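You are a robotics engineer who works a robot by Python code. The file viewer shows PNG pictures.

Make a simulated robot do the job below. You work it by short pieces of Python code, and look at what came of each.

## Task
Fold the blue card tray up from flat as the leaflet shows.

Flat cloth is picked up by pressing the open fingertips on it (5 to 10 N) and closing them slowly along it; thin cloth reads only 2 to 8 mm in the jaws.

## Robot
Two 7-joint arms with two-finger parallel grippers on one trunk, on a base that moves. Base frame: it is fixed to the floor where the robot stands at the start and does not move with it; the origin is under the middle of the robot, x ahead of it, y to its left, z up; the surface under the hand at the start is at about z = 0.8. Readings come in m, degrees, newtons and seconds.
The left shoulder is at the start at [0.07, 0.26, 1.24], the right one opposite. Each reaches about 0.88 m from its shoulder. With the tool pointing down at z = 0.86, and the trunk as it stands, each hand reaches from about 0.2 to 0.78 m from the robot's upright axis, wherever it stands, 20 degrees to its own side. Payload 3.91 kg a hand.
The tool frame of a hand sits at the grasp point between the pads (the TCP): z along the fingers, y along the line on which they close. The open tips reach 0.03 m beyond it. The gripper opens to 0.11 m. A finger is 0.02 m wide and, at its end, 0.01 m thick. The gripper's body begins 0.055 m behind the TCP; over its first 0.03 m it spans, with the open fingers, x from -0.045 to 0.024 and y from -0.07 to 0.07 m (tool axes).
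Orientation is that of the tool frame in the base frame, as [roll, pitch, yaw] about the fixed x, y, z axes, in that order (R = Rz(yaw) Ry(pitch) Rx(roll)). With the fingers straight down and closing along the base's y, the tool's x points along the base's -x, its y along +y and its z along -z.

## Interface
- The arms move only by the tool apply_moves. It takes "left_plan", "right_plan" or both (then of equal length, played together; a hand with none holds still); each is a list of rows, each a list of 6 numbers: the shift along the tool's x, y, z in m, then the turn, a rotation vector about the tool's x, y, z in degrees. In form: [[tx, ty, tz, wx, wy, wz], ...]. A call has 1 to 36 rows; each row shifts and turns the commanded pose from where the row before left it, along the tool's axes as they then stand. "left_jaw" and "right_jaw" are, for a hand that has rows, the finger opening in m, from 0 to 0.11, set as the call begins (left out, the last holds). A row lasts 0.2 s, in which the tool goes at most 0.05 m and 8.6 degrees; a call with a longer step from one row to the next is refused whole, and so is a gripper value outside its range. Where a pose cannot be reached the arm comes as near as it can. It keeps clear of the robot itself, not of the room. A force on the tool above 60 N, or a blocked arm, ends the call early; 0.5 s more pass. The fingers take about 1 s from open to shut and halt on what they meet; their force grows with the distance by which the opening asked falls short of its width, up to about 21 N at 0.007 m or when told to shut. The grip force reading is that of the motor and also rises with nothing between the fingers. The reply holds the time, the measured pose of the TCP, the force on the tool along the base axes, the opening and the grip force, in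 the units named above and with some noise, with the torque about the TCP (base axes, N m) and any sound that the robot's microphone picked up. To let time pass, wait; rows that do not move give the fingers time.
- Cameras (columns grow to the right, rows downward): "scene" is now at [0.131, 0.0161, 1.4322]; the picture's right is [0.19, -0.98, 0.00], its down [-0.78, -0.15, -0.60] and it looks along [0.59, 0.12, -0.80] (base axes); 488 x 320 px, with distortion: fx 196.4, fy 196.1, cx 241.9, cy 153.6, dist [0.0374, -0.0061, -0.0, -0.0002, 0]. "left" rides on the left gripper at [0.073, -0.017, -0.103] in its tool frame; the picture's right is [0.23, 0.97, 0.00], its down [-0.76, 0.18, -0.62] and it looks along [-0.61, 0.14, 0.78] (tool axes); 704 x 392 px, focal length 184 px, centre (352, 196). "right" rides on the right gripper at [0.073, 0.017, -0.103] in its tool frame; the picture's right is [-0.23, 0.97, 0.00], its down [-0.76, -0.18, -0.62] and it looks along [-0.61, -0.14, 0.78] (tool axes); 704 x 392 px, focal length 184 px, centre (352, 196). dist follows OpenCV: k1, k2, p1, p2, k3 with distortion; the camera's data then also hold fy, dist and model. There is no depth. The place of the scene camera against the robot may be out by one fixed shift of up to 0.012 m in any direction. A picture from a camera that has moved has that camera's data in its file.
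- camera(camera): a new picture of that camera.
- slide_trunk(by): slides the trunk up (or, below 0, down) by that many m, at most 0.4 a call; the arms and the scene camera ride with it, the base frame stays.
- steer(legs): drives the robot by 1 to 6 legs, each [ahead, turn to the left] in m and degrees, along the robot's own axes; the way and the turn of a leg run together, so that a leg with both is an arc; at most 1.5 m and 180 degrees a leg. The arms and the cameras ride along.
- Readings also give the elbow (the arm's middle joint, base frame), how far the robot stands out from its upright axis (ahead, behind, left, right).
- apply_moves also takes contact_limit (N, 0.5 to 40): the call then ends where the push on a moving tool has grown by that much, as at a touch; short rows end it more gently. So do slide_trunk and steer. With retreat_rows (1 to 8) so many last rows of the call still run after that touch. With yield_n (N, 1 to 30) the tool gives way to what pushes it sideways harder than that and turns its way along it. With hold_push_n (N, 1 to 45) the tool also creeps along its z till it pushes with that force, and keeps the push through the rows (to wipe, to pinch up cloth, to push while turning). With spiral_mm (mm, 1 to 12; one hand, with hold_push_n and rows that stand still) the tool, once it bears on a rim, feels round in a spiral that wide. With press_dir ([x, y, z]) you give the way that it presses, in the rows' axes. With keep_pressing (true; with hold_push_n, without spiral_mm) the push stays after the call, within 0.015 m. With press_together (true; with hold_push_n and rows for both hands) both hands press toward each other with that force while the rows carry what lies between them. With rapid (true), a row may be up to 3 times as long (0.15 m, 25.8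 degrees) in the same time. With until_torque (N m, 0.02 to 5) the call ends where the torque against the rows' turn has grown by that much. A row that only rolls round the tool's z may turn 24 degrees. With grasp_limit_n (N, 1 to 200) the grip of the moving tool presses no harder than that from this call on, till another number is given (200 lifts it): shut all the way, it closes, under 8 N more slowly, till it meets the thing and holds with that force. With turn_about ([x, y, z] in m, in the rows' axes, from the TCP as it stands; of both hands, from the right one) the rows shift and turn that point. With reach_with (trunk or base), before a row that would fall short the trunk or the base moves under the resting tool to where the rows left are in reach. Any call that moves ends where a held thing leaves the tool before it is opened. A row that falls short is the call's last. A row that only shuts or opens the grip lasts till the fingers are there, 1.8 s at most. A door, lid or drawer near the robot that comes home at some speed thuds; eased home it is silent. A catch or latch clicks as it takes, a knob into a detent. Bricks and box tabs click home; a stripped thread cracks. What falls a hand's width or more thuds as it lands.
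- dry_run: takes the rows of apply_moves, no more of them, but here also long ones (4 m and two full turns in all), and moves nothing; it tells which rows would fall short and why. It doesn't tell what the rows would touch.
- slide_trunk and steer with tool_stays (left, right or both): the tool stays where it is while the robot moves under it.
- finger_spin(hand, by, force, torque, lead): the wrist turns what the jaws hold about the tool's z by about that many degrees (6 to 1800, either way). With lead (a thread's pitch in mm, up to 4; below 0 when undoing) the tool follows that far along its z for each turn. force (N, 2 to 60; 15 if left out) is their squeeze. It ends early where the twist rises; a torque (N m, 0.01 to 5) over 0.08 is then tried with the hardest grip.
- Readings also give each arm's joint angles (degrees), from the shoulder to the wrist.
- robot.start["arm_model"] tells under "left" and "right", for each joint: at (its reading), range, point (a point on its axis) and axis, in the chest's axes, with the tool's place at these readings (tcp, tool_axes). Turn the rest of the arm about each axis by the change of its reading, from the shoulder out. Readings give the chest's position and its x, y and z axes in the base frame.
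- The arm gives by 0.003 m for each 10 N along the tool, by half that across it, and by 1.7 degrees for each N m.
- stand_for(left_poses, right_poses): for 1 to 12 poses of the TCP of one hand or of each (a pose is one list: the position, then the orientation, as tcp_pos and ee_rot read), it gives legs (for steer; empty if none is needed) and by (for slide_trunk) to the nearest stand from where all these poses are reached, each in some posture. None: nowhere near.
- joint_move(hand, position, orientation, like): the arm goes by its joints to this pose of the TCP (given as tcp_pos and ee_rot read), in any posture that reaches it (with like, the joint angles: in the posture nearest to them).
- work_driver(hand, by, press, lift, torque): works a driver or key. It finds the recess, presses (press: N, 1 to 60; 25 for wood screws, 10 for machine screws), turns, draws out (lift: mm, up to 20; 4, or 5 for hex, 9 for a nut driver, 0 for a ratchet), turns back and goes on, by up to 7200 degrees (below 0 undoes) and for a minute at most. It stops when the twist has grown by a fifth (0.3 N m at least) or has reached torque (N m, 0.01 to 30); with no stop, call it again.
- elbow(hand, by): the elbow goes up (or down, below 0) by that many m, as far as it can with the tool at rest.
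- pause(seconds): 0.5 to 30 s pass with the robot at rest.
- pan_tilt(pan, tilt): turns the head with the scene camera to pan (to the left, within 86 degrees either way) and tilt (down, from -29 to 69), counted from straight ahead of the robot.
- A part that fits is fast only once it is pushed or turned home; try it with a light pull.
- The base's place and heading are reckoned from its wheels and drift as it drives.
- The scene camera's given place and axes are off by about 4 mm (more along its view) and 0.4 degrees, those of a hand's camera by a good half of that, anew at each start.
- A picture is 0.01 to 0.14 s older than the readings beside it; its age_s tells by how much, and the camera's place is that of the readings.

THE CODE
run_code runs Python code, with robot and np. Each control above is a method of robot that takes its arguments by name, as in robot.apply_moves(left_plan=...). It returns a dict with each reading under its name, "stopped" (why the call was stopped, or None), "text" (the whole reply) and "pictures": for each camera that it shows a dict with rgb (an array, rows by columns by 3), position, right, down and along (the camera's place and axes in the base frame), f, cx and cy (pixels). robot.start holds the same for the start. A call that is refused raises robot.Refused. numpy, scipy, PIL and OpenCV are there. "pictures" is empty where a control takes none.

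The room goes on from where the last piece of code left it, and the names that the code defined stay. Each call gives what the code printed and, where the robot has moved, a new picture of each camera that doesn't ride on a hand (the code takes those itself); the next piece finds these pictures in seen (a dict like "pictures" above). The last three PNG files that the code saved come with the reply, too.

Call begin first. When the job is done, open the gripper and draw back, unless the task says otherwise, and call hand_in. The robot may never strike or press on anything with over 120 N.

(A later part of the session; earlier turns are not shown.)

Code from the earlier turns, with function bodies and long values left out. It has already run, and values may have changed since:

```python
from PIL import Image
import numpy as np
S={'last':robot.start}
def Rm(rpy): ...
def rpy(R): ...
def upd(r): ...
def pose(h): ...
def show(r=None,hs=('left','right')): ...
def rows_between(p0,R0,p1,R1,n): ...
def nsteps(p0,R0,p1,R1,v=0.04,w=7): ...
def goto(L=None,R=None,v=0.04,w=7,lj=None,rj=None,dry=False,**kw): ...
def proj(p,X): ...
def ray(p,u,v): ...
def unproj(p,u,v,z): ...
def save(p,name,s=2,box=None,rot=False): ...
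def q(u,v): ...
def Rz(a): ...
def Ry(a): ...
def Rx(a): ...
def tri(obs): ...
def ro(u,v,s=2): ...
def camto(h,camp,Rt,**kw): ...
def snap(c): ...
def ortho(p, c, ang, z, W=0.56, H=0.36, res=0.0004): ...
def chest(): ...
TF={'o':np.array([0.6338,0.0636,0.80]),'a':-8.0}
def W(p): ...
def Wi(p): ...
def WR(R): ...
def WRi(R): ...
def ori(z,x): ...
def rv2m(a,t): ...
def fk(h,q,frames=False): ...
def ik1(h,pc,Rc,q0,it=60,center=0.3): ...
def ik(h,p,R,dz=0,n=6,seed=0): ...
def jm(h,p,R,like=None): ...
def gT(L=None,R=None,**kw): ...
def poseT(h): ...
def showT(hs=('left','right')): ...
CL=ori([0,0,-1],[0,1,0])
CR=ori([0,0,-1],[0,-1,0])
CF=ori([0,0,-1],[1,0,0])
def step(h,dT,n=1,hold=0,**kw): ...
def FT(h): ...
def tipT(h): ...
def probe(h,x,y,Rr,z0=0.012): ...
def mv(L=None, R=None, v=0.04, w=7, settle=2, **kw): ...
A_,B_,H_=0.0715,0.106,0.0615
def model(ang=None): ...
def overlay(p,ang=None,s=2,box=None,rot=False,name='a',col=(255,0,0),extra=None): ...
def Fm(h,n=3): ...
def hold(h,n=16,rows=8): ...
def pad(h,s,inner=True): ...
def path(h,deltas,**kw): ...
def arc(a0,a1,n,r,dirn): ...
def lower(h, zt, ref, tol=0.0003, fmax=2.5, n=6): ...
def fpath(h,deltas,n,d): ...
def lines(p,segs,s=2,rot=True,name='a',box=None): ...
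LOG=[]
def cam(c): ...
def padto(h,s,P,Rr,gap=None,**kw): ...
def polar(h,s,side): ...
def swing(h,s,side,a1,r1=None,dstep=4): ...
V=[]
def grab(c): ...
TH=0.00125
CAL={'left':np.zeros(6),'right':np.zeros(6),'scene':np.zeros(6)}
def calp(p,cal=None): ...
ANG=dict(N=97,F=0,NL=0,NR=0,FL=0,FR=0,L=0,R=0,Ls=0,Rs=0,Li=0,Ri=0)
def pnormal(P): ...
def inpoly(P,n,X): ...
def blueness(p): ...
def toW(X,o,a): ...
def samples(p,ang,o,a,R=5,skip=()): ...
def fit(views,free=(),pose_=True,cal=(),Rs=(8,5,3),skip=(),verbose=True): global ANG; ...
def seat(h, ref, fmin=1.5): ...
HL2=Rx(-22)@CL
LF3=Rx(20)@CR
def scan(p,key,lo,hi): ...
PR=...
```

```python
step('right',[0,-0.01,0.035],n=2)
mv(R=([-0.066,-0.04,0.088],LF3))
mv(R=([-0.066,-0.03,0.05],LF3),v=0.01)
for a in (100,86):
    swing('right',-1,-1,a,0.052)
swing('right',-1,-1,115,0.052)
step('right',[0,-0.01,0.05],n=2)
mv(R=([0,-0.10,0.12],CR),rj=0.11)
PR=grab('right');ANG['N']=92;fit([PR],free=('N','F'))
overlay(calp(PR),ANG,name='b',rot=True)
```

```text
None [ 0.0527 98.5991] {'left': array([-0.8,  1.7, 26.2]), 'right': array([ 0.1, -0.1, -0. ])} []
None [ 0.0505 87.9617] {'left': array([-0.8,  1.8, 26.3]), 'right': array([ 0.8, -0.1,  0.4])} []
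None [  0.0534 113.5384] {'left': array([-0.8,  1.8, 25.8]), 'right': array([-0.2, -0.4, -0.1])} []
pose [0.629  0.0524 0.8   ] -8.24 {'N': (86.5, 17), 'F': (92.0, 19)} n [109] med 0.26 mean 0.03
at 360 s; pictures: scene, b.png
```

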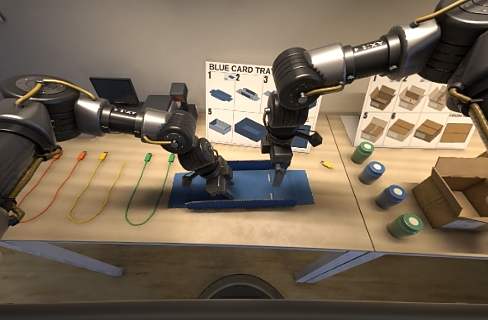

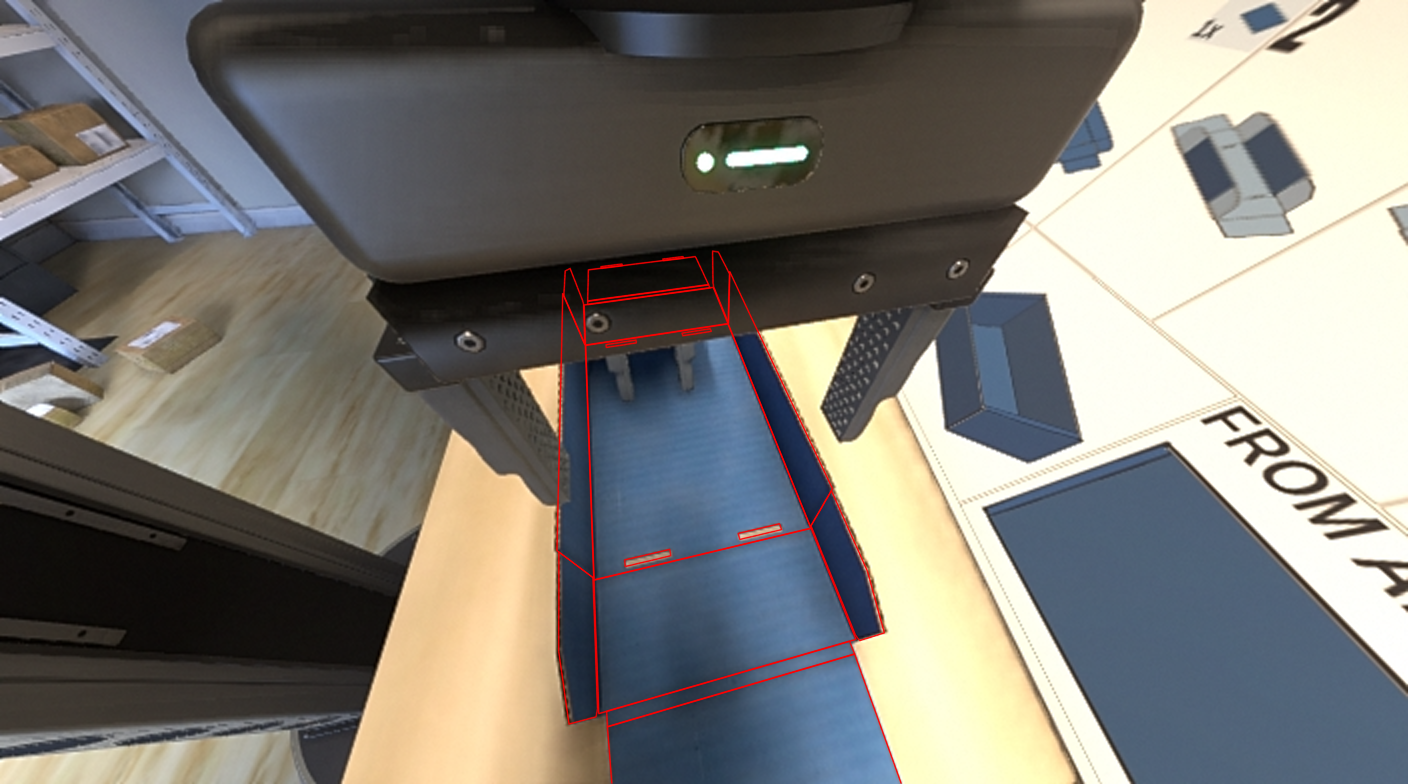

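```python
def earpos(s,t,th,r=0.042,hx=0.012,hy=0.010):
    # s: -1 near, +1 far; t: +1 left, -1 right ; centre of the shut fingers that holds the ear at th
    b=np.radians(th);w=np.array([-s*np.sin(b),t*np.cos(b)]);n=np.array([-s*np.cos(b),-t*np.sin(b)])
    off=abs(n[0])*hx+abs(n[1])*hy+0.00125
    return np.array([s*A_,t*(B_-0.001)])+r*w-off*n
def earsweep(h,s,t,th0,th1,z=0.014,**kw):
    P=[np.r_[earpos(s,t,a),z] for a in np.linspace(th0,th1,max(2,int(abs(th1-th0)/7)+1))]
    P=np.array([tipT(h)]+P[1:]);r=path(h,np.diff(P,axis=0),**kw);f=Fm(h)
    print(th1,r['stopped'],np.round(tipT(h)*1000,1),f,[l for l in r['text'].split('\n') if 'reach' in l or 'sound' in l])
    return f
p0=earpos(-1,-1,-10)
mv(R=([p0[0],p0[1],0.09],CR),rj=0.0,settle=4)
mv(R=([p0[0],p0[1],0.014],CR),v=0.02);showT(['right'])
for a0,a1 in ((-10,30),(30,70),(70,100),(100,125)):
    f=earsweep('right',-1,-1,a0,a1)
    if np.linalg.norm(f['right'])>8:break
PR=grab('right');overlay(calp(PR),dict(ANG,NR=125),name='a',rot=True)
earsweep('right',-1,-1,125,70)
step('right',[0,0,0.07],n=3)
mv(R=([0,-0.10,0.11],CR),rj=0.11)
PR=grab('right');ANG['NR']=90;overlay(calp(PR),ANG,name='b',rot=True)
```

```text
t 363.6 stopped: None
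  right tcp [ -94.5 -144.3   41.8] tip [ -94.5 -144.4   11.8] z [ 0. -0. -1.] x [ 0. -1.  0.] F [-0.6  0.4  0.8] gap 0.0001 q [90, 18, -118, 125, -67, -16, 102]
  ! left_mean force: [-0.45, 1.64, 25.62]
  ! right_mean force: [0.34, 0.24, -0.12]
30 None [ -67.  -150.9   15.6] {'left': array([ 2.3,  1.6, 25.4]), 'right': array([-5.3, -2. , -0.6])} []
70 None [ -35.3 -138.6   14.6] {'left': array([10.4, 11. , 26.7]), 'right': array([ -6.9, -14.8,   3.6])} []
70 None [ -36.9 -127.5   13.3] {'left': array([ 6.4,  7. , 26.7]), 'right': array([ 0.2, -0.2,  0.3])} []
at 374 s; pictures: scene, a.png, b.png
```

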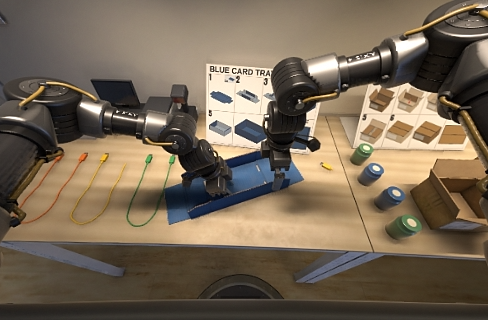

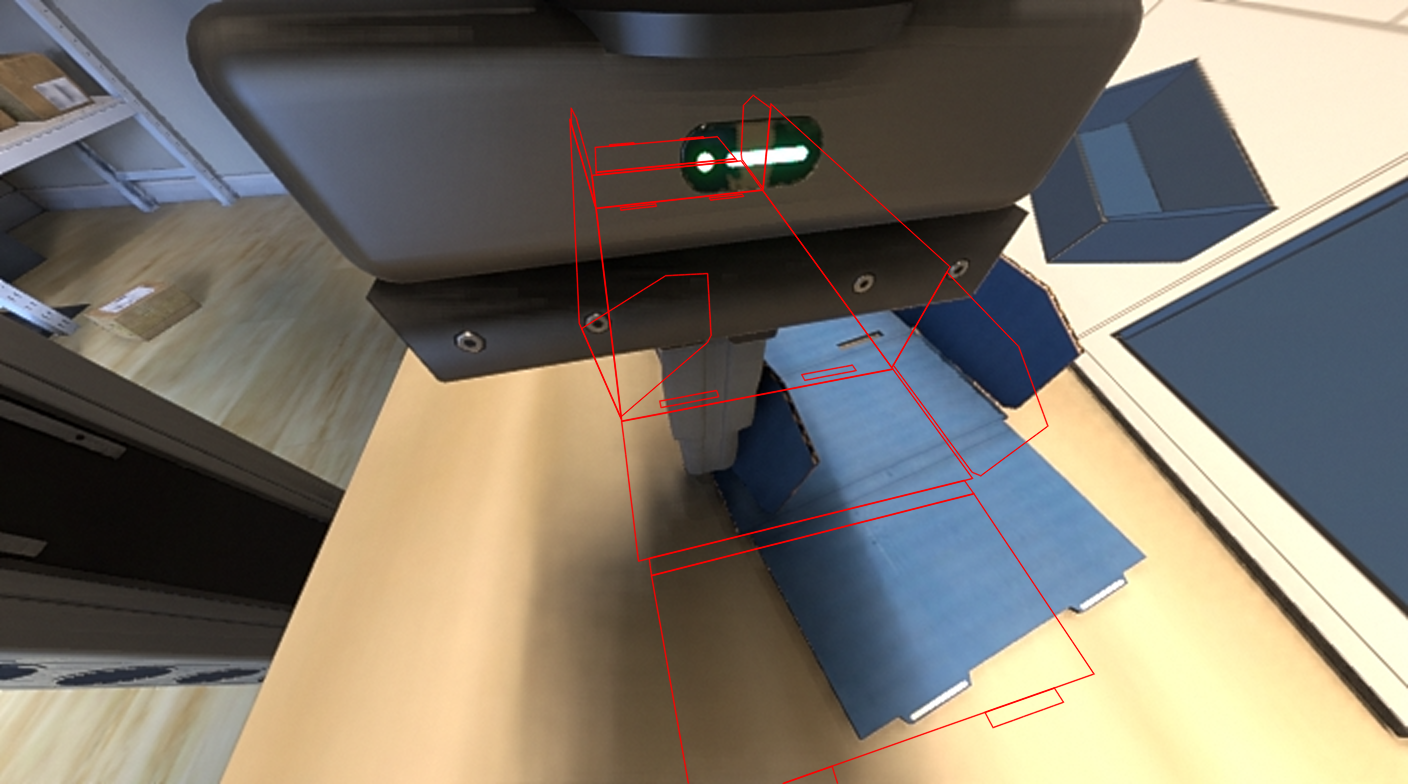

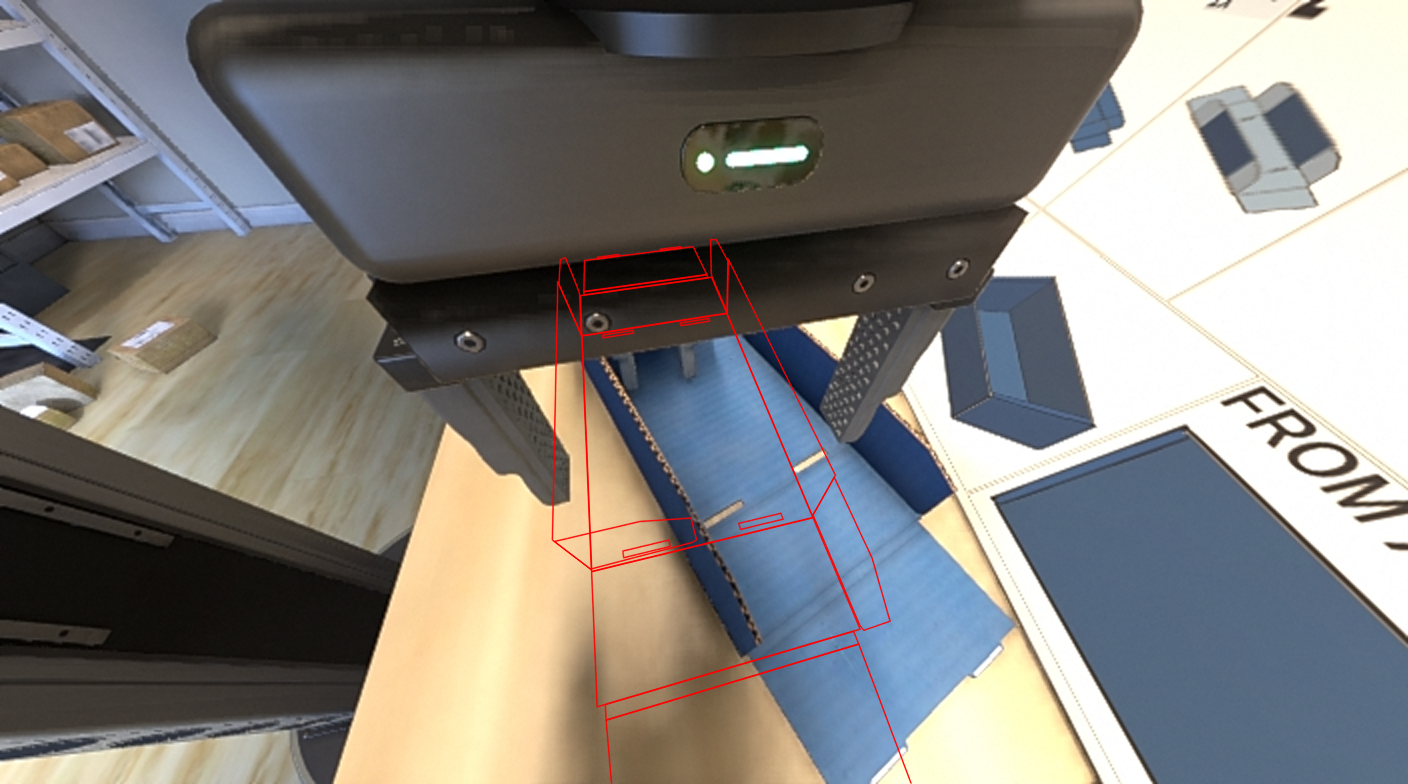

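```python
step('left',[0,0,0.03],n=3)
mv(L=([0.0,0.10,0.13],CL),lj=0.11)
PL=grab('left');ps=grab('scene')
pts=[Wi(unproj(calp(PR),*ro(*uv),0.802)) for uv in ((724,514),(810,461))];print(pts)
d=pts[1]-pts[0];da=np.degrees(np.arctan2(d[1],d[0]));ctr=(pts[0]+pts[1])/2+Rz(da)@np.array([0,B_-0.0055,0]);ctr[2]=0
TF['o']=W(ctr);TF['a']+=da;ANG.update(NR=2,N=94)
fit([PR,PL,ps],free=('N','F','NR'))
overlay(calp(PR),ANG,name='a',rot=True);overlay(calp(PL),ANG,name='b',rot=True)
old=V[-1]['rgb'];Image.fromarray(np.vstack([old[50:250,100:400],ps['rgb'][50:250,100:400]])).resize((900,1200),Image.BICUBIC).save('c.png')
```

```text
[array([ 0.0152, -0.0906,  0.002 ]), array([ 0.0859, -0.0674,  0.002 ])]
pose [0.6498 0.0672 0.8   ] 10.26 {'N': (96.0, 111), 'F': (93.0, 61), 'NR': (0.3, 34)} n [189, 101, 226] med 0.4 mean -0.17
at 378 s; pictures: scene, a.png, b.png, c.png
```

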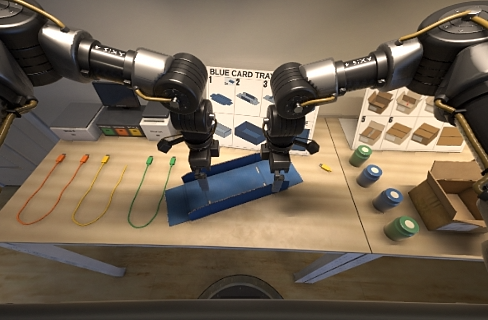

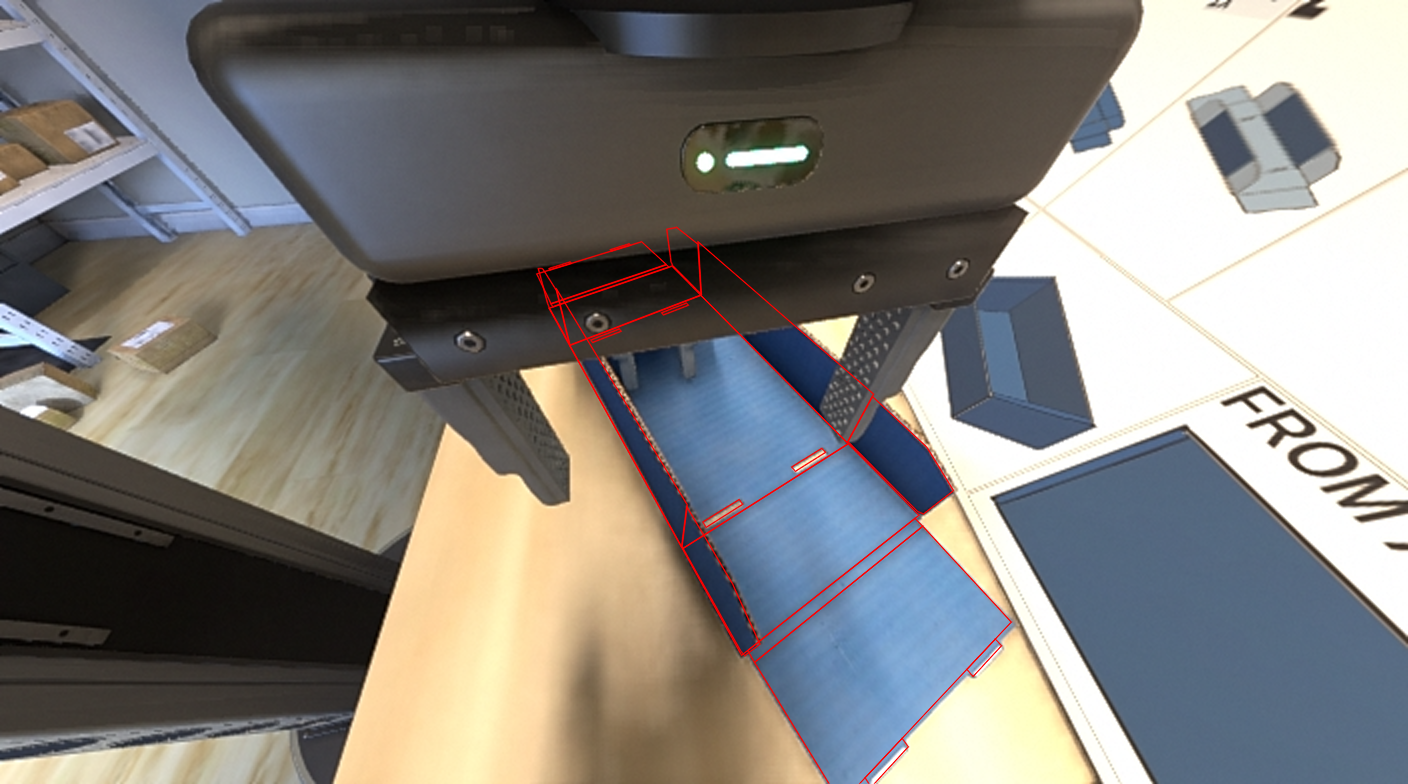

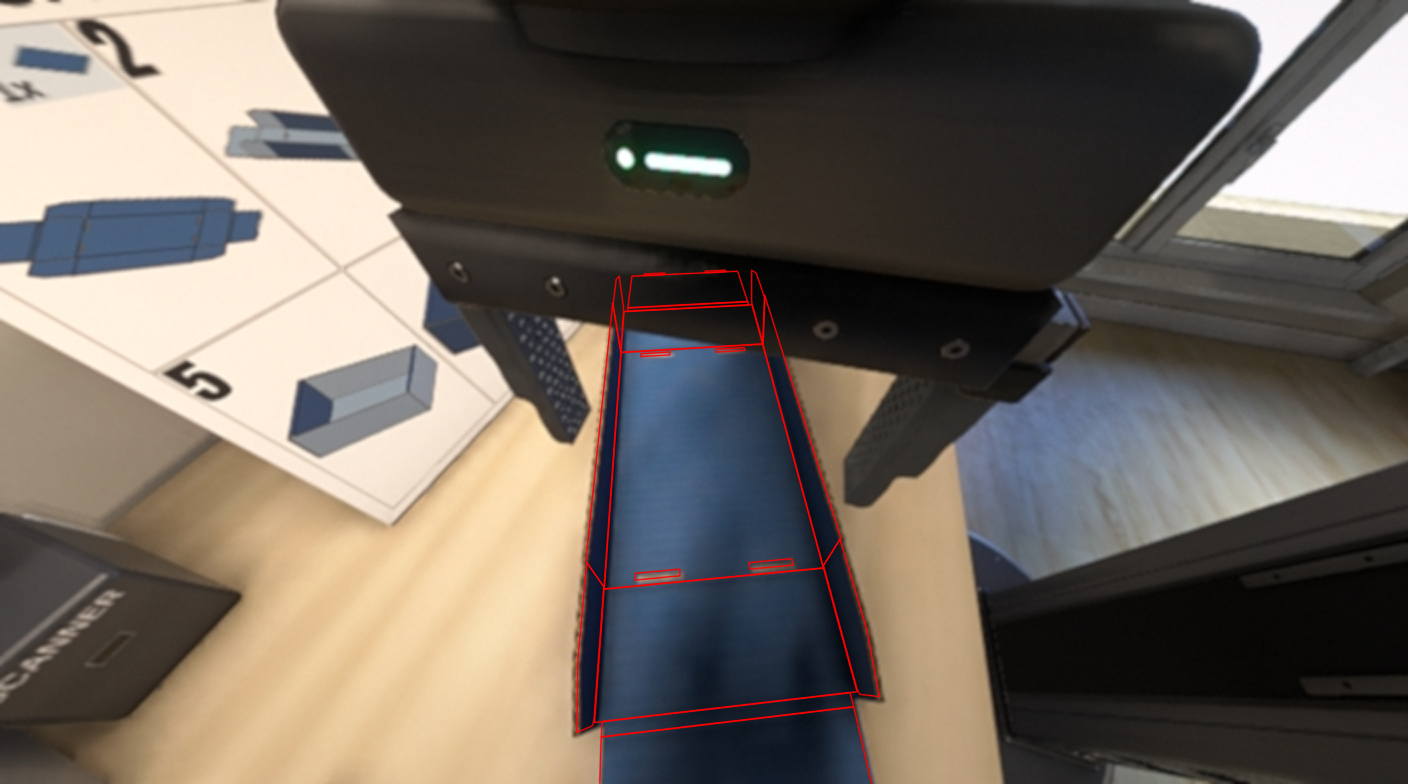

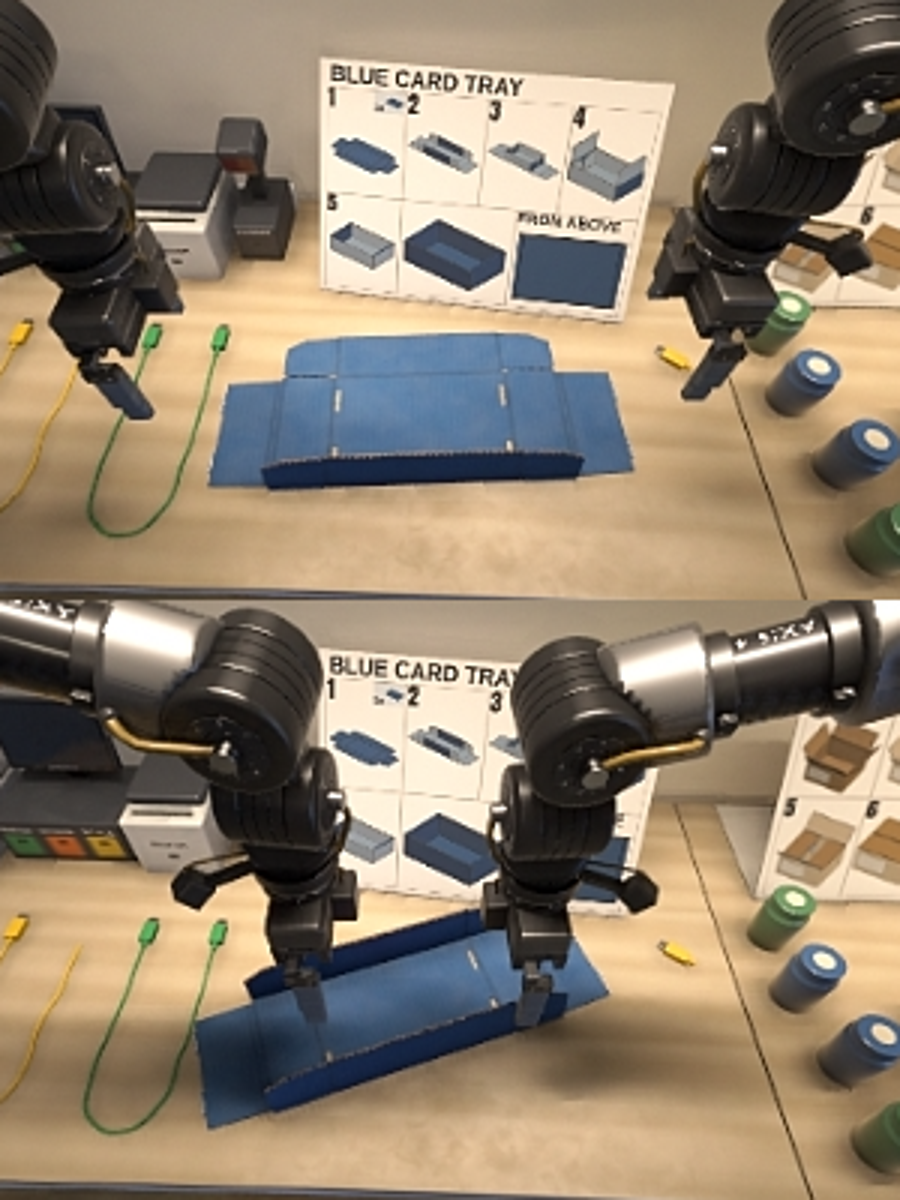

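```python
mv(L=([0.0,0.22,0.15],CL))
mv(R=([-0.068,0.0,0.09],CR),rj=0.03,settle=4)
mv(R=([-0.0705,0.0,0.03],CR),v=0.02);showT(['right'])
r=upd(robot.apply_moves(right_plan=[[0]*6]*6,right_jaw=0.0));showT(['right']);print(r['right_grasp_force'])
p_,R_=poseT('right')
TF0=dict(TF);TF['o']=np.array([0.613,0.022,0.8]);TF['a']=-8.5
r=gT(R=(p_+[0,0,0.0005],R_),v=0.006,w=2);Fm('right');showT(['right'])
r=upd(robot.apply_moves(right_plan=[[0]*6]*5,right_jaw=0.03))
step('right',[0,0,0.06],n=3)
mv(L=([0,0.12,0.12],CL),R=([0,-0.12,0.12],CR),rj=0.11)
PL=grab('left');PR=grab('right');ps=grab('scene');ANG['N']=92
fit([PR,PL,ps],free=('N','F','NR'))
overlay(calp(PR),ANG,name='a',rot=True)
```

```text
t 385.5 stopped: None
  right tcp [-67.5   0.5  60.1] tip [-67.5   0.4  30.1] z [-0. -0. -1.] x [-0. -1.  0.] F [ 0.5 -0.4 -0.4] gap 0.03 q [89, -2, -114, 102, -66, -6, 83]
  ! left_mean force: [0.37, -0.01, -0.42]
  ! right_mean force: [0.12, 0.12, -0.13]
t 387.3 stopped: None
  right tcp [-67.4   0.7  59.9] tip [-67.4   0.6  29.9] z [-0. -0. -1.] x [-0. -1.  0.] F [ 0.  -0.4  0.3] gap 0.0022 q [89, -2, -114, 102, -66, -6, 83]
  ! left_mean force: [0.13, -0.12, -0.04]
  ! right_mean force: [-0.24, 0.02, 0.04]
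20.8
t 390.4 stopped: None
  right tcp [-70.2  -0.2  60.8] tip [-70.2  -0.3  30.8] z [ 0.   -0.01 -1.  ] x [-0.   -1.    0.01] F [-0.8  0.5  0.2] gap 0.0022 q [87, 1, -114, 111, -69, -11, 107]
  ! left_mean force: [0.01, 0.24, 0.23]
  ! right_mean force: [0.12, -0.21, 0.07]
pose [0.6136 0.0237 0.8   ] -8.38 {'N': (90.6, 78), 'F': (91.6, 66), 'NR': (0.3, 31)} n [122, 112, 255] med 0.33 mean 0.1
at 398 s; pictures: scene, a.png
```

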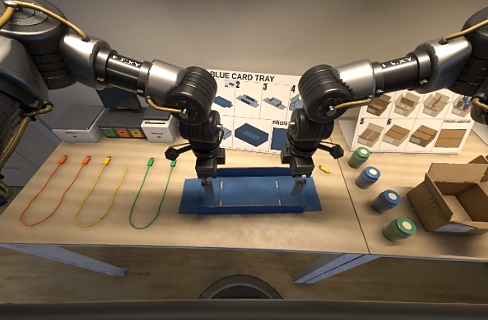

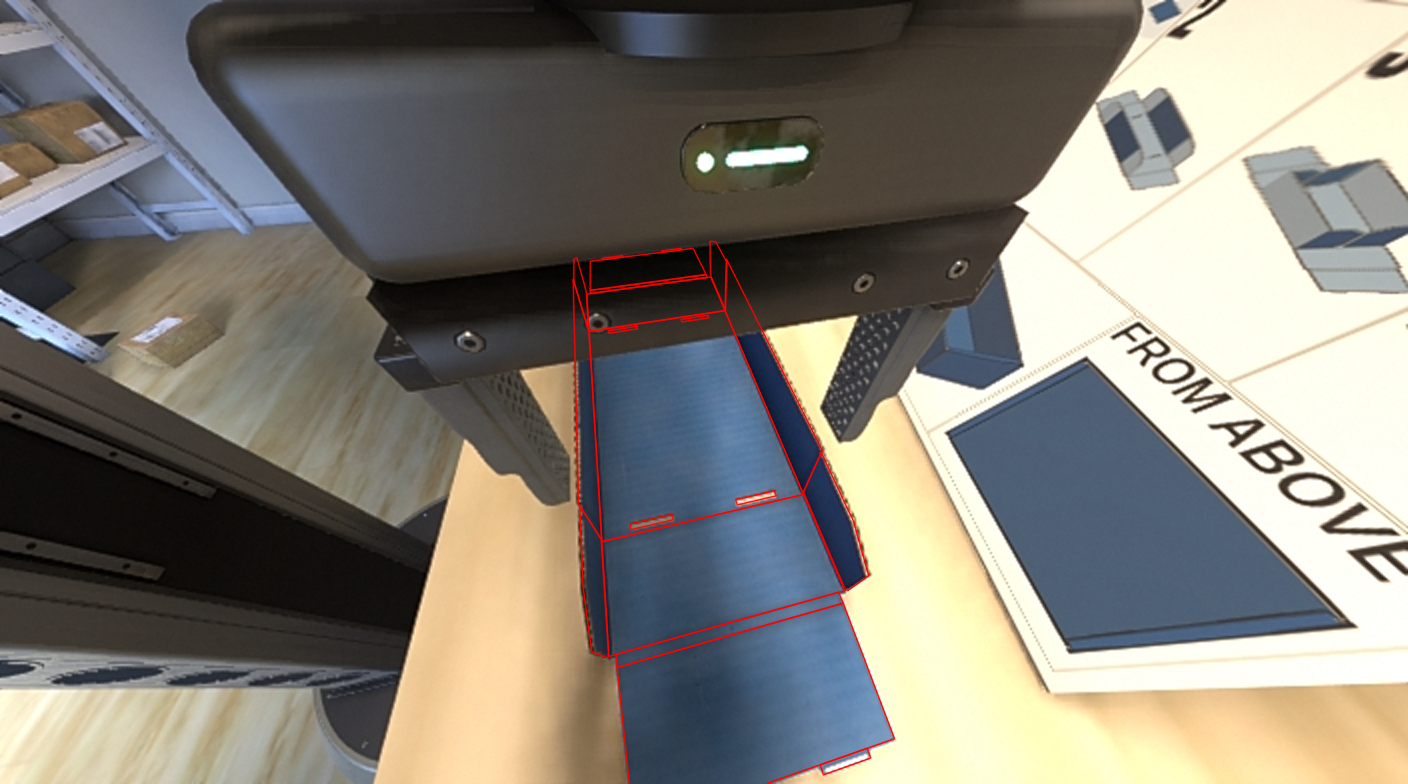

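```python
def wpath(h,poses,jaw=None,**kw):
    # poses: list of (tip, R) in T ; rows from the measured pose
    p0,R0=poseT(h);rows=[]
    for tip,Rr in poses:
        p1=np.array(tip)-0.03*Rr[:,2]
        n=nsteps(p0,R0,p1,Rr,0.045,8.3);rows+=rows_between(p0,R0,p1,Rr,n);p0,R0=p1,Rr
    if jaw is not None: kw[h+'_jaw']=jaw
    r=upd(robot.apply_moves(**{h+'_plan':rows},**kw))
    for l in r['text'].split('\n'):
        if any(w_ in l.lower() for w_ in ['sound','click','thud','short','heard']): print('  !!',l)
    return r
def earpose(s,t,th,xs,wall=88,r=0.04,z=0.02):
    a=np.radians(wall);u=np.array([s*np.cos(a),0,np.sin(a)]);nrm=np.array([-s*np.sin(a),0,np.cos(a)])
    b=np.radians(th);w=t*np.array([0,1.,0])*np.cos(b)+nrm*np.sin(b)
    return np.array([s*A_,t*(B_-.001),TH])+u*z+w*r,ori(-u,xs*w)
def earturn(h,s,t,xs,a0,a1,lim=7,**kw):
    n=max(1,int(np.ceil(abs(a1-a0)/21)))
    A=np.linspace(a0,a1,n+1)
    for b0,b1 in zip(A[:-1],A[1:]):
        r=wpath(h,[earpose(s,t,b,xs,**kw) for b in np.linspace(b0,b1,5)[1:]]);f=Fm(h,2)
        print(round(b1),r['stopped'],np.round((tipT(h)-earpose(s,t,b1,xs,**kw)[0])*1000,1),f,np.round(Rz(-TF['a'])@S['last'][h+'_moment'],2))
        if np.linalg.norm(f[h])>lim or r['stopped']: return False
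    return True
mv(L=([0.0,0.025,0.10],HL2),R=([-0.07,-0.145,0.10],CR),lj=0.09,rj=0.02)
mv(L=([0.0,0.025,0.016],HL2),v=0.02)
hold('left',22,rows=10);print(Fm('left'),tipT('left')*1000)
tp,Rr=earpose(-1,-1,0,1)
mv(R=(tp+[0,0,0.06],Rr));mv(R=(tp,Rr),v=0.02);mv(R=(tp,Rr),rj=0.0055,settle=4);showT(['right'])
ok=earturn('right',-1,-1,1,0,60)
PR=grab('right');overlay(calp(PR),dict(ANG,NR=55),name='a',rot=True)
```

```text
{'left': array([-0.3,  3.1, 21.5]), 'right': array([ 0.3, -0. , -0. ])} [-0.9394 23.7706  6.7438]
t 409.3 stopped: None
  right tcp [ -72.  -146.1   51.1] tip [ -71.  -146.1   21.1] z [ 0.03  0.   -1.  ] x [-0. -1. -0.] F [0.2 0.5 0.6] gap 0.0052 q [87, 24, -119, 124, -66, -20, 96]
  ! left_mean force: [0.04, 2.97, 21.08]
  ! right_mean force: [0.12, 0.22, 0.01]
20 None [-2.1  2.4  0.1] {'left': array([-0.7,  2.6, 21.2]), 'right': array([-1.1, -0.9, -0.6])} [-0.    0.02 -0.04]
40 None [1.4 0.7 0.3] {'left': array([-0.3,  2.3, 21. ]), 'right': array([-0.8, -1.2,  0.4])} [-0.03  0.03  0.  ]
60 None [ 0.4 -2.1 -1.4] {'left': array([-0.4,  2.8, 20. ]), 'right': array([-0.3, -0.8,  0.5])} [-0.02  0.03 -0.03]
at 415 s; pictures: scene, a.png
```

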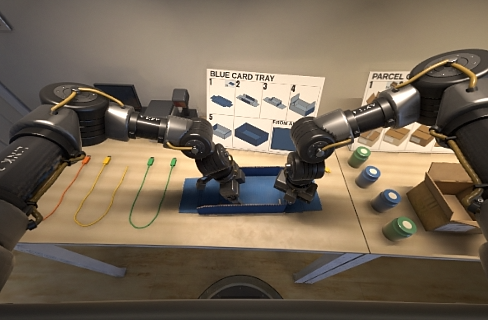

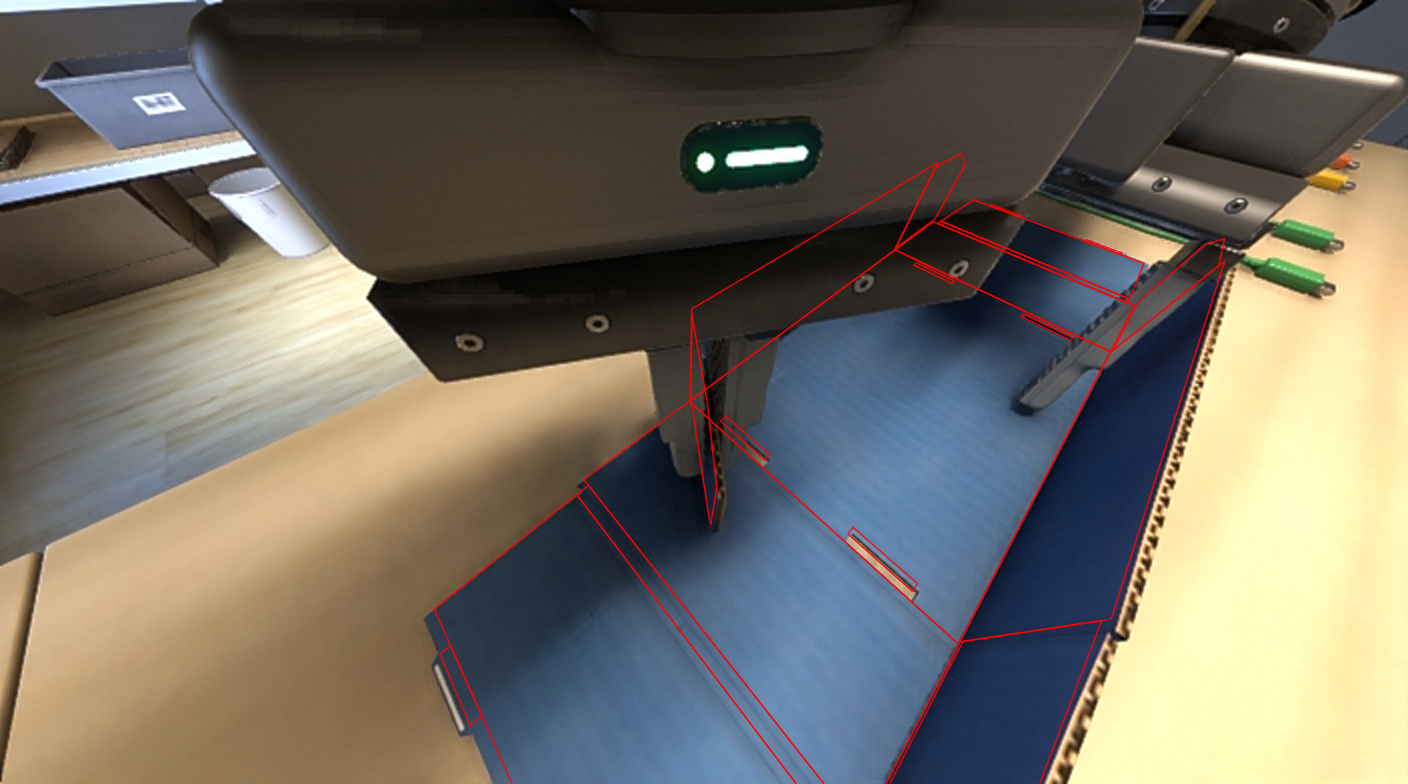

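```python
ANG['NR']=58;fit([PR],free=('N','F'),skip=('NR',))
ok=earturn('right',-1,-1,1,60,130)
upd(robot.pause(seconds=1.5))
ok=earturn('right',-1,-1,1,130,95)
upd(robot.apply_moves(right_plan=[[0]*6]*4,right_jaw=0.025))
step('right',[0,0,0.06],n=3)
mv(R=([0,-0.10,0.11],CR),rj=0.11)
PR=grab('right');ANG['NR']=92;overlay(calp(PR),ANG,name='a',rot=True)
```

```text
pose [0.6145 0.0198 0.8   ] -8.46 {'N': (90.6, 0), 'F': (90.8, 21)} n [67] med 0.13 mean 0.05
78 None [-0.   1.4 -0.9] {'left': array([-0.6,  3.2, 21.1]), 'right': array([ 0.7, -0.4,  0.3])} [-0.03 -0.    0.  ]
95 None [0.7 1.5 0.7] {'left': array([-0.1,  2.9, 21.2]), 'right': array([ 0.3, -0.8,  0.4])} [-0.01 -0.04  0.  ]
112 None [-1.2 -0.6  0.7] {'left': array([-0.4,  3. , 21.2]), 'right': array([ 0.8, -0.3,  0.4])} [-0.01 -0.03 -0.01]
130 None [ 0.6  0.6 -0.3] {'left': array([-0.4,  2.8, 20.7]), 'right': array([ 0.3, -1.1, -0.2])} [-0.01  0.04 -0.04]
112 None [-1.8  0.7 -0.5] {'left': array([-1. ,  3.1, 20.5]), 'right': array([ 0.2, -0.5,  0. ])} [ 0.02  0.01 -0.03]
95 None [ 0.8 -1.4  0.8] {'left': array([-0.4,  3. , 20.8]), 'right': array([-0.2,  0.1, -0. ])} [ 0.   -0.03  0.  ]
at 433 s; pictures: scene, a.png
```

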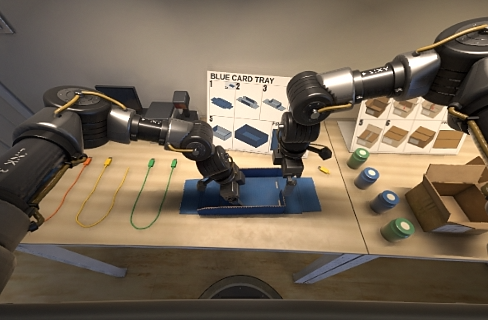

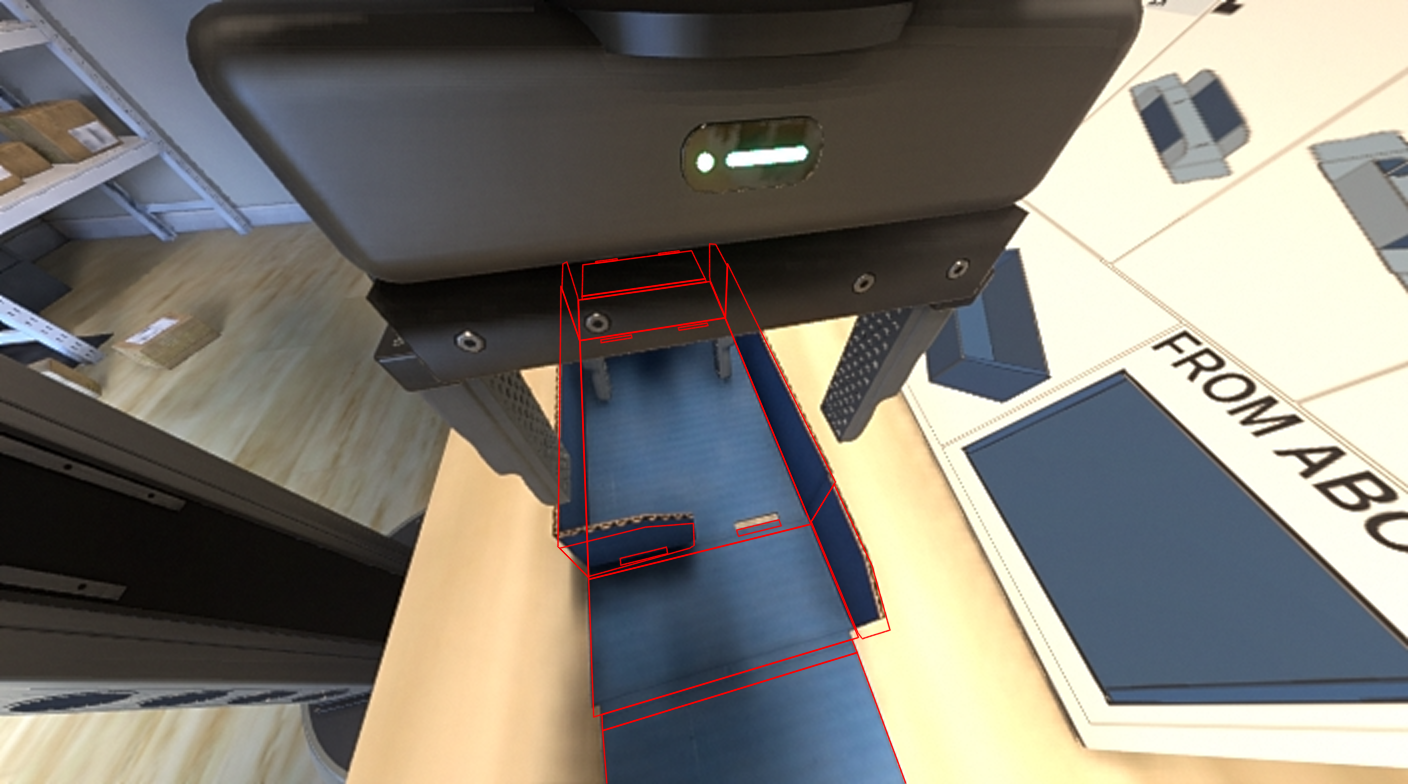

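```python
fit([PR],free=('N','F','NR','FR'))
tp,Rr=earpose(1,-1,0,-1)
mv(R=([0.0,-0.15,0.10],CF),rj=0.02)
mv(R=(tp+[0,0,0.065],Rr));showT(['right'])
PR2=grab('right');overlay(calp(PR2),ANG,name='a',rot=True)
```

```text
pose [0.6149 0.0248 0.8   ] -8.45 {'N': (90.3, 22), 'F': (90.7, 16), 'NR': (90.9, 18), 'FR': (0.6, 16)} n [111] med 0.15 mean -0.0
t 440.3 stopped: None
  right tcp [  73.2 -145.3  114.2] tip [  72.1 -145.2   84.2] z [-0.03  0.   -1.  ] x [0. 1. 0.] F [-0.1 -0.5  0.2] gap 0.0202 q [102, 17, -127, 96, -56, 10, -104]
  ! left_mean force: [0.3, 1.73, 20.78]
  ! right_mean force: [-0.31, -0.02, 0.1]
at 441 s; pictures: scene, a.png
```

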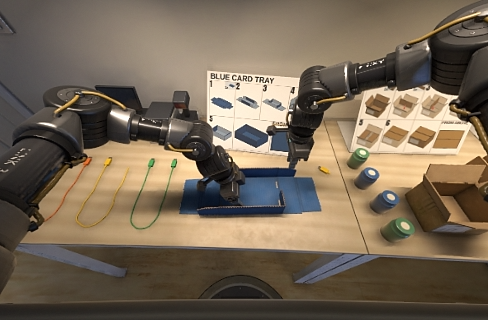

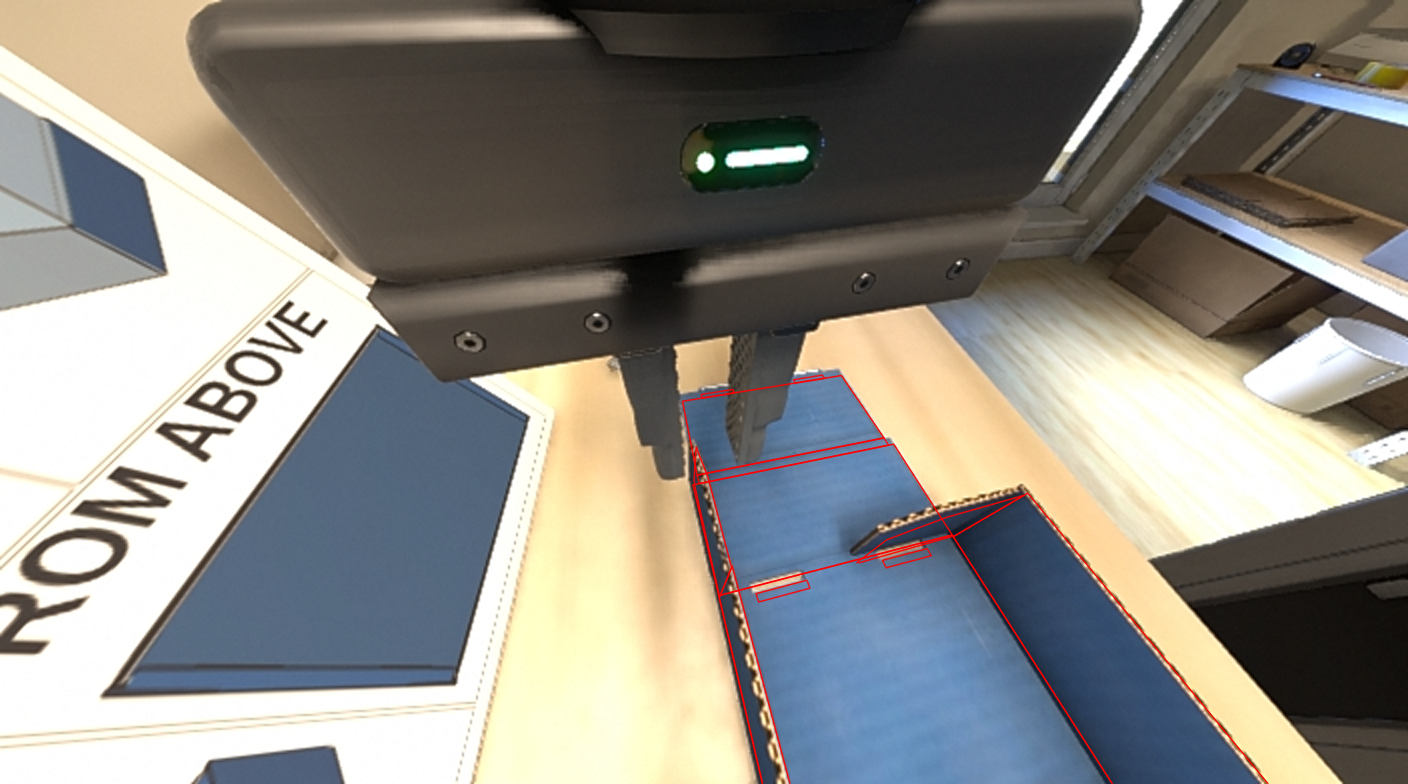

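```python
PRg=[p for c,p in LOG if c=='right'][-3]
fit([PRg,PR,PR2],free=('N','F','FR'),cal=('right',),skip=('NR',),Rs=(8,6,4,3))
print(CAL['right'][:3]*1000,np.degrees(CAL['right'][3:]))
fit([PR,PR2],free=('NR',),pose_=False)
overlay(calp(PR2),ANG,name='a',rot=True);overlay(calp(PR),ANG,name='b',rot=True)
```

```text
pose [0.6142 0.0217 0.8   ] -7.88 {'N': (90.9, 40), 'F': (90.8, 51), 'FR': (1.1, 19)} n [62, 91, 111] med 0.37 mean 0.19
[ 0.2773 -0.2103  0.4309] [ 0.3516  0.0417 -0.004 ]
pose [0.6142 0.0217 0.8   ] -7.88 {'NR': (91.5, 24)} n [100, 134] med 0.39 mean 0.17
at 441 s; pictures: a.png, b.png
```

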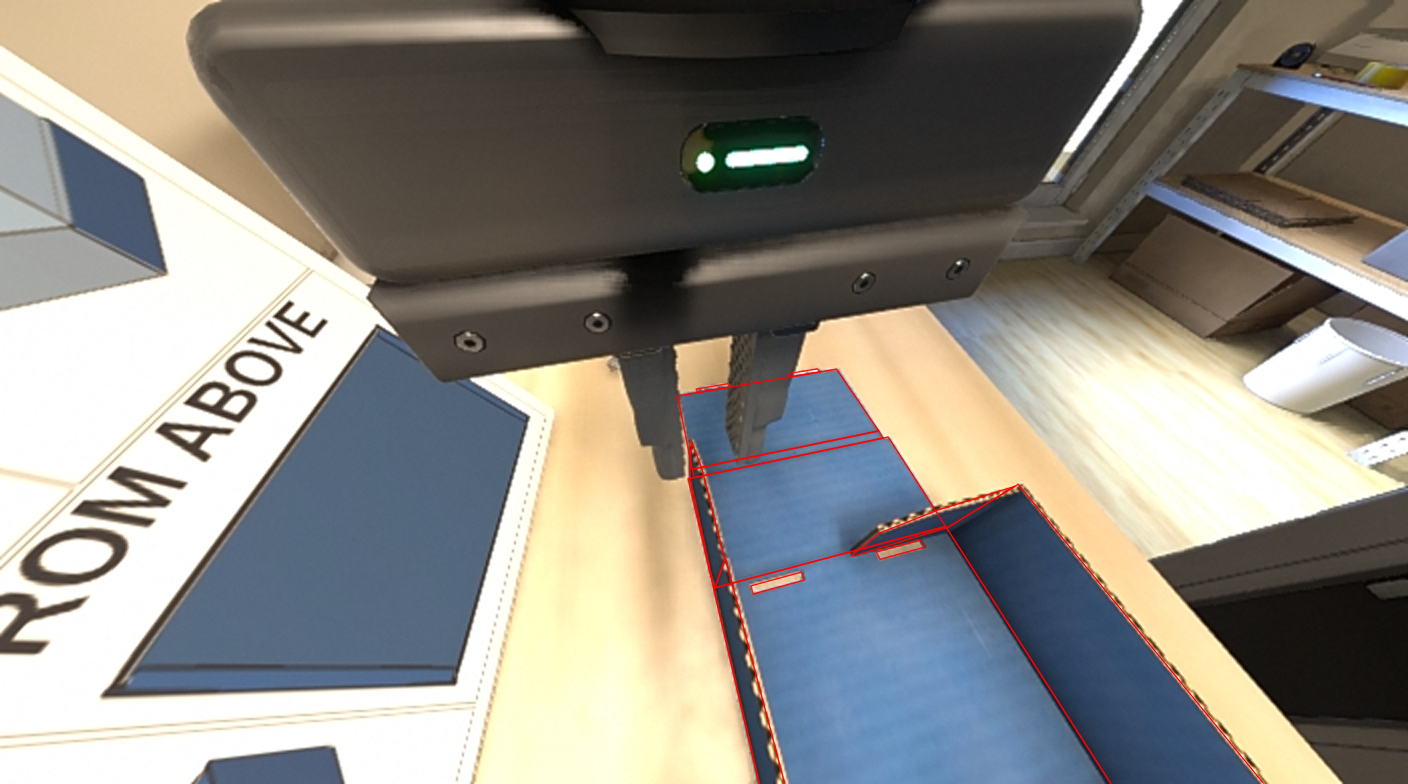

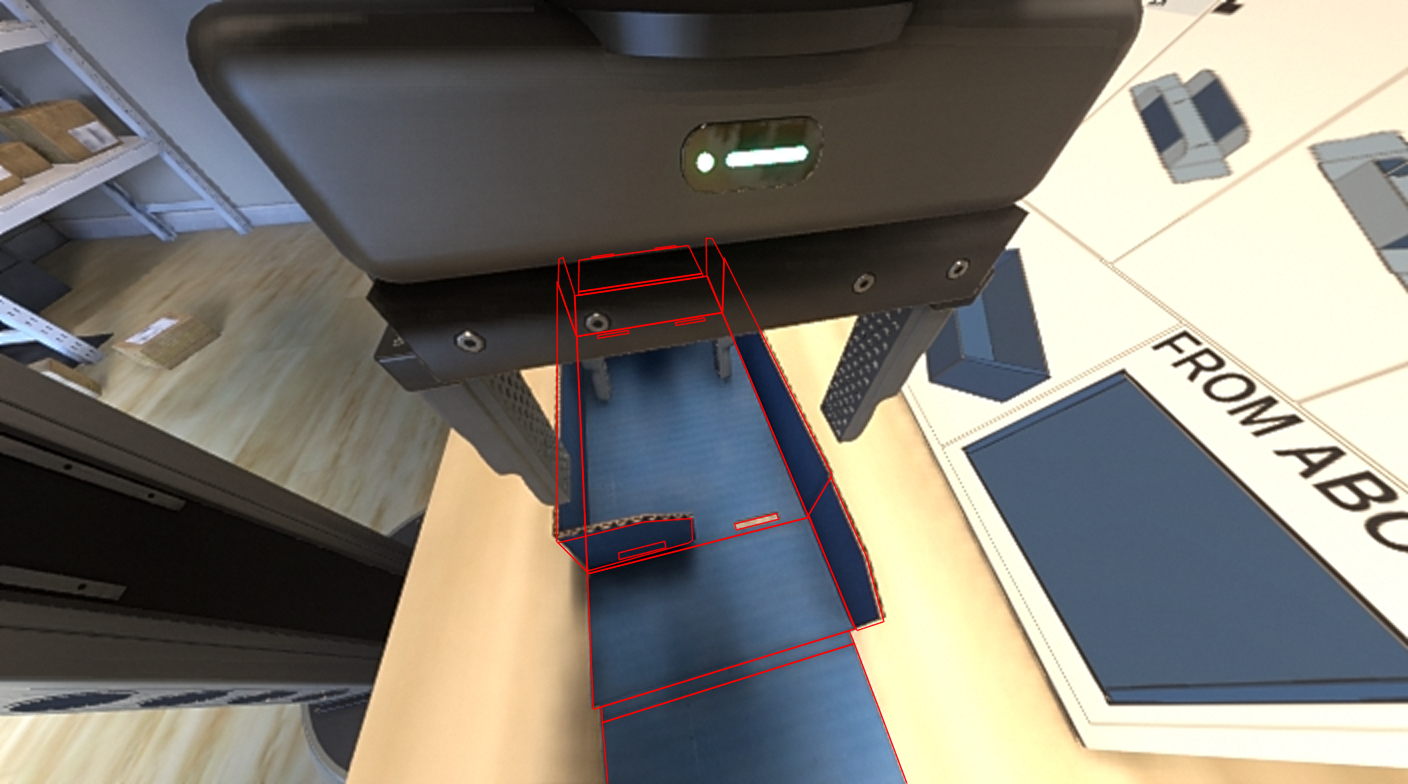

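```python
def doear(h,s,t,xs,top=133,back=99):
    key='L' if h=='left' else 'R';j='lj' if h=='left' else 'rj'
    tp,Rr=earpose(s,t,0,xs)
    mv(**{key:(tp+[0,0,0.06],Rr),j:0.02});mv(**{key:(tp,Rr)},v=0.02);f=Fm(h);print(f)
    if np.linalg.norm(f[h])>3: return False
    mv(**{key:(tp,Rr),j:0.0055},settle=4)
    if not earturn(h,s,t,xs,0,top): return False
    upd(robot.pause(seconds=1.5))
    earturn(h,s,t,xs,top,back)
    upd(robot.apply_moves(**{h+'_plan':[[0]*6]*4,h+'_jaw':0.022}))
    step(h,[0,0,0.06],n=3);return True
if doear('right',1,-1,-1):
    mv(R=([0,-0.10,0.11],CR),rj=0.11)
    PR=grab('right');ANG['FR']=94;fit([PR],free=('N','F','NR','FR'),pose_=False);overlay(calp(PR),ANG,name='a',rot=True)
```

```text
{'left': array([-0.2,  2.4, 21.2]), 'right': array([-0.3,  0.1, -0.1])}
19 None [ 0.3 -0.9 -1.2] {'left': array([-0.4,  1.6, 21.3]), 'right': array([0.7, 0. , 0.2])} [ 0.03 -0.06  0.03]
38 None [-0.5  0.8  1. ] {'left': array([ 0.1,  2.3, 21.4]), 'right': array([ 0.4, -1. , -0.1])} [-0.05 -0.04  0.01]
57 None [-1.1 -0.   0.2] {'left': array([-0.1,  1.8, 21.3]), 'right': array([ 0.3, -0.7,  0.3])} [-0.02 -0.    0.02]
76 None [ 1.9 -0.4 -0.6] {'left': array([-0. ,  2.3, 21.1]), 'right': array([ 0.3, -0.8,  0.3])} [-0.01 -0.    0.  ]
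95 None [-1.  -0.8 -0.2] {'left': array([ 0.7,  2. , 21.5]), 'right': array([ 0.1, -0.3,  0.3])} [-0.02  0.01 -0.01]
114 None [1.  0.3 0.4] {'left': array([-0.3,  1.7, 21.2]), 'right': array([-0.2, -0.6,  0.3])} [-0.02  0.03 -0.02]
133 None [-0.8 -1.   0.8] {'left': array([ 0.3,  2.4, 20.7]), 'right': array([-0.7, -0.6,  0.7])} [ 0.01  0.01 -0.02]
116 None [-0.6  1.6  0. ] {'left': array([-0.2,  1.9, 21.5]), 'right': array([-0.5, -0.5,  0. ])} [ 0.   -0.01 -0.02]
99 None [ 0.1 -0.9 -1.3] {'left': array([-0. ,  1.8, 21.3]), 'right': array([-0.3, -0.1, -0.2])} [-0.04 -0.04 -0.04]
pose [0.6142 0.0217 0.8   ] -7.88 {'N': (92.1, 27), 'F': (87.3, 23), 'NR': (91.4, 19), 'FR': (93.6, 20)} n [125] med 0.32 mean 0.04
at 469 s; pictures: scene, a.png
```

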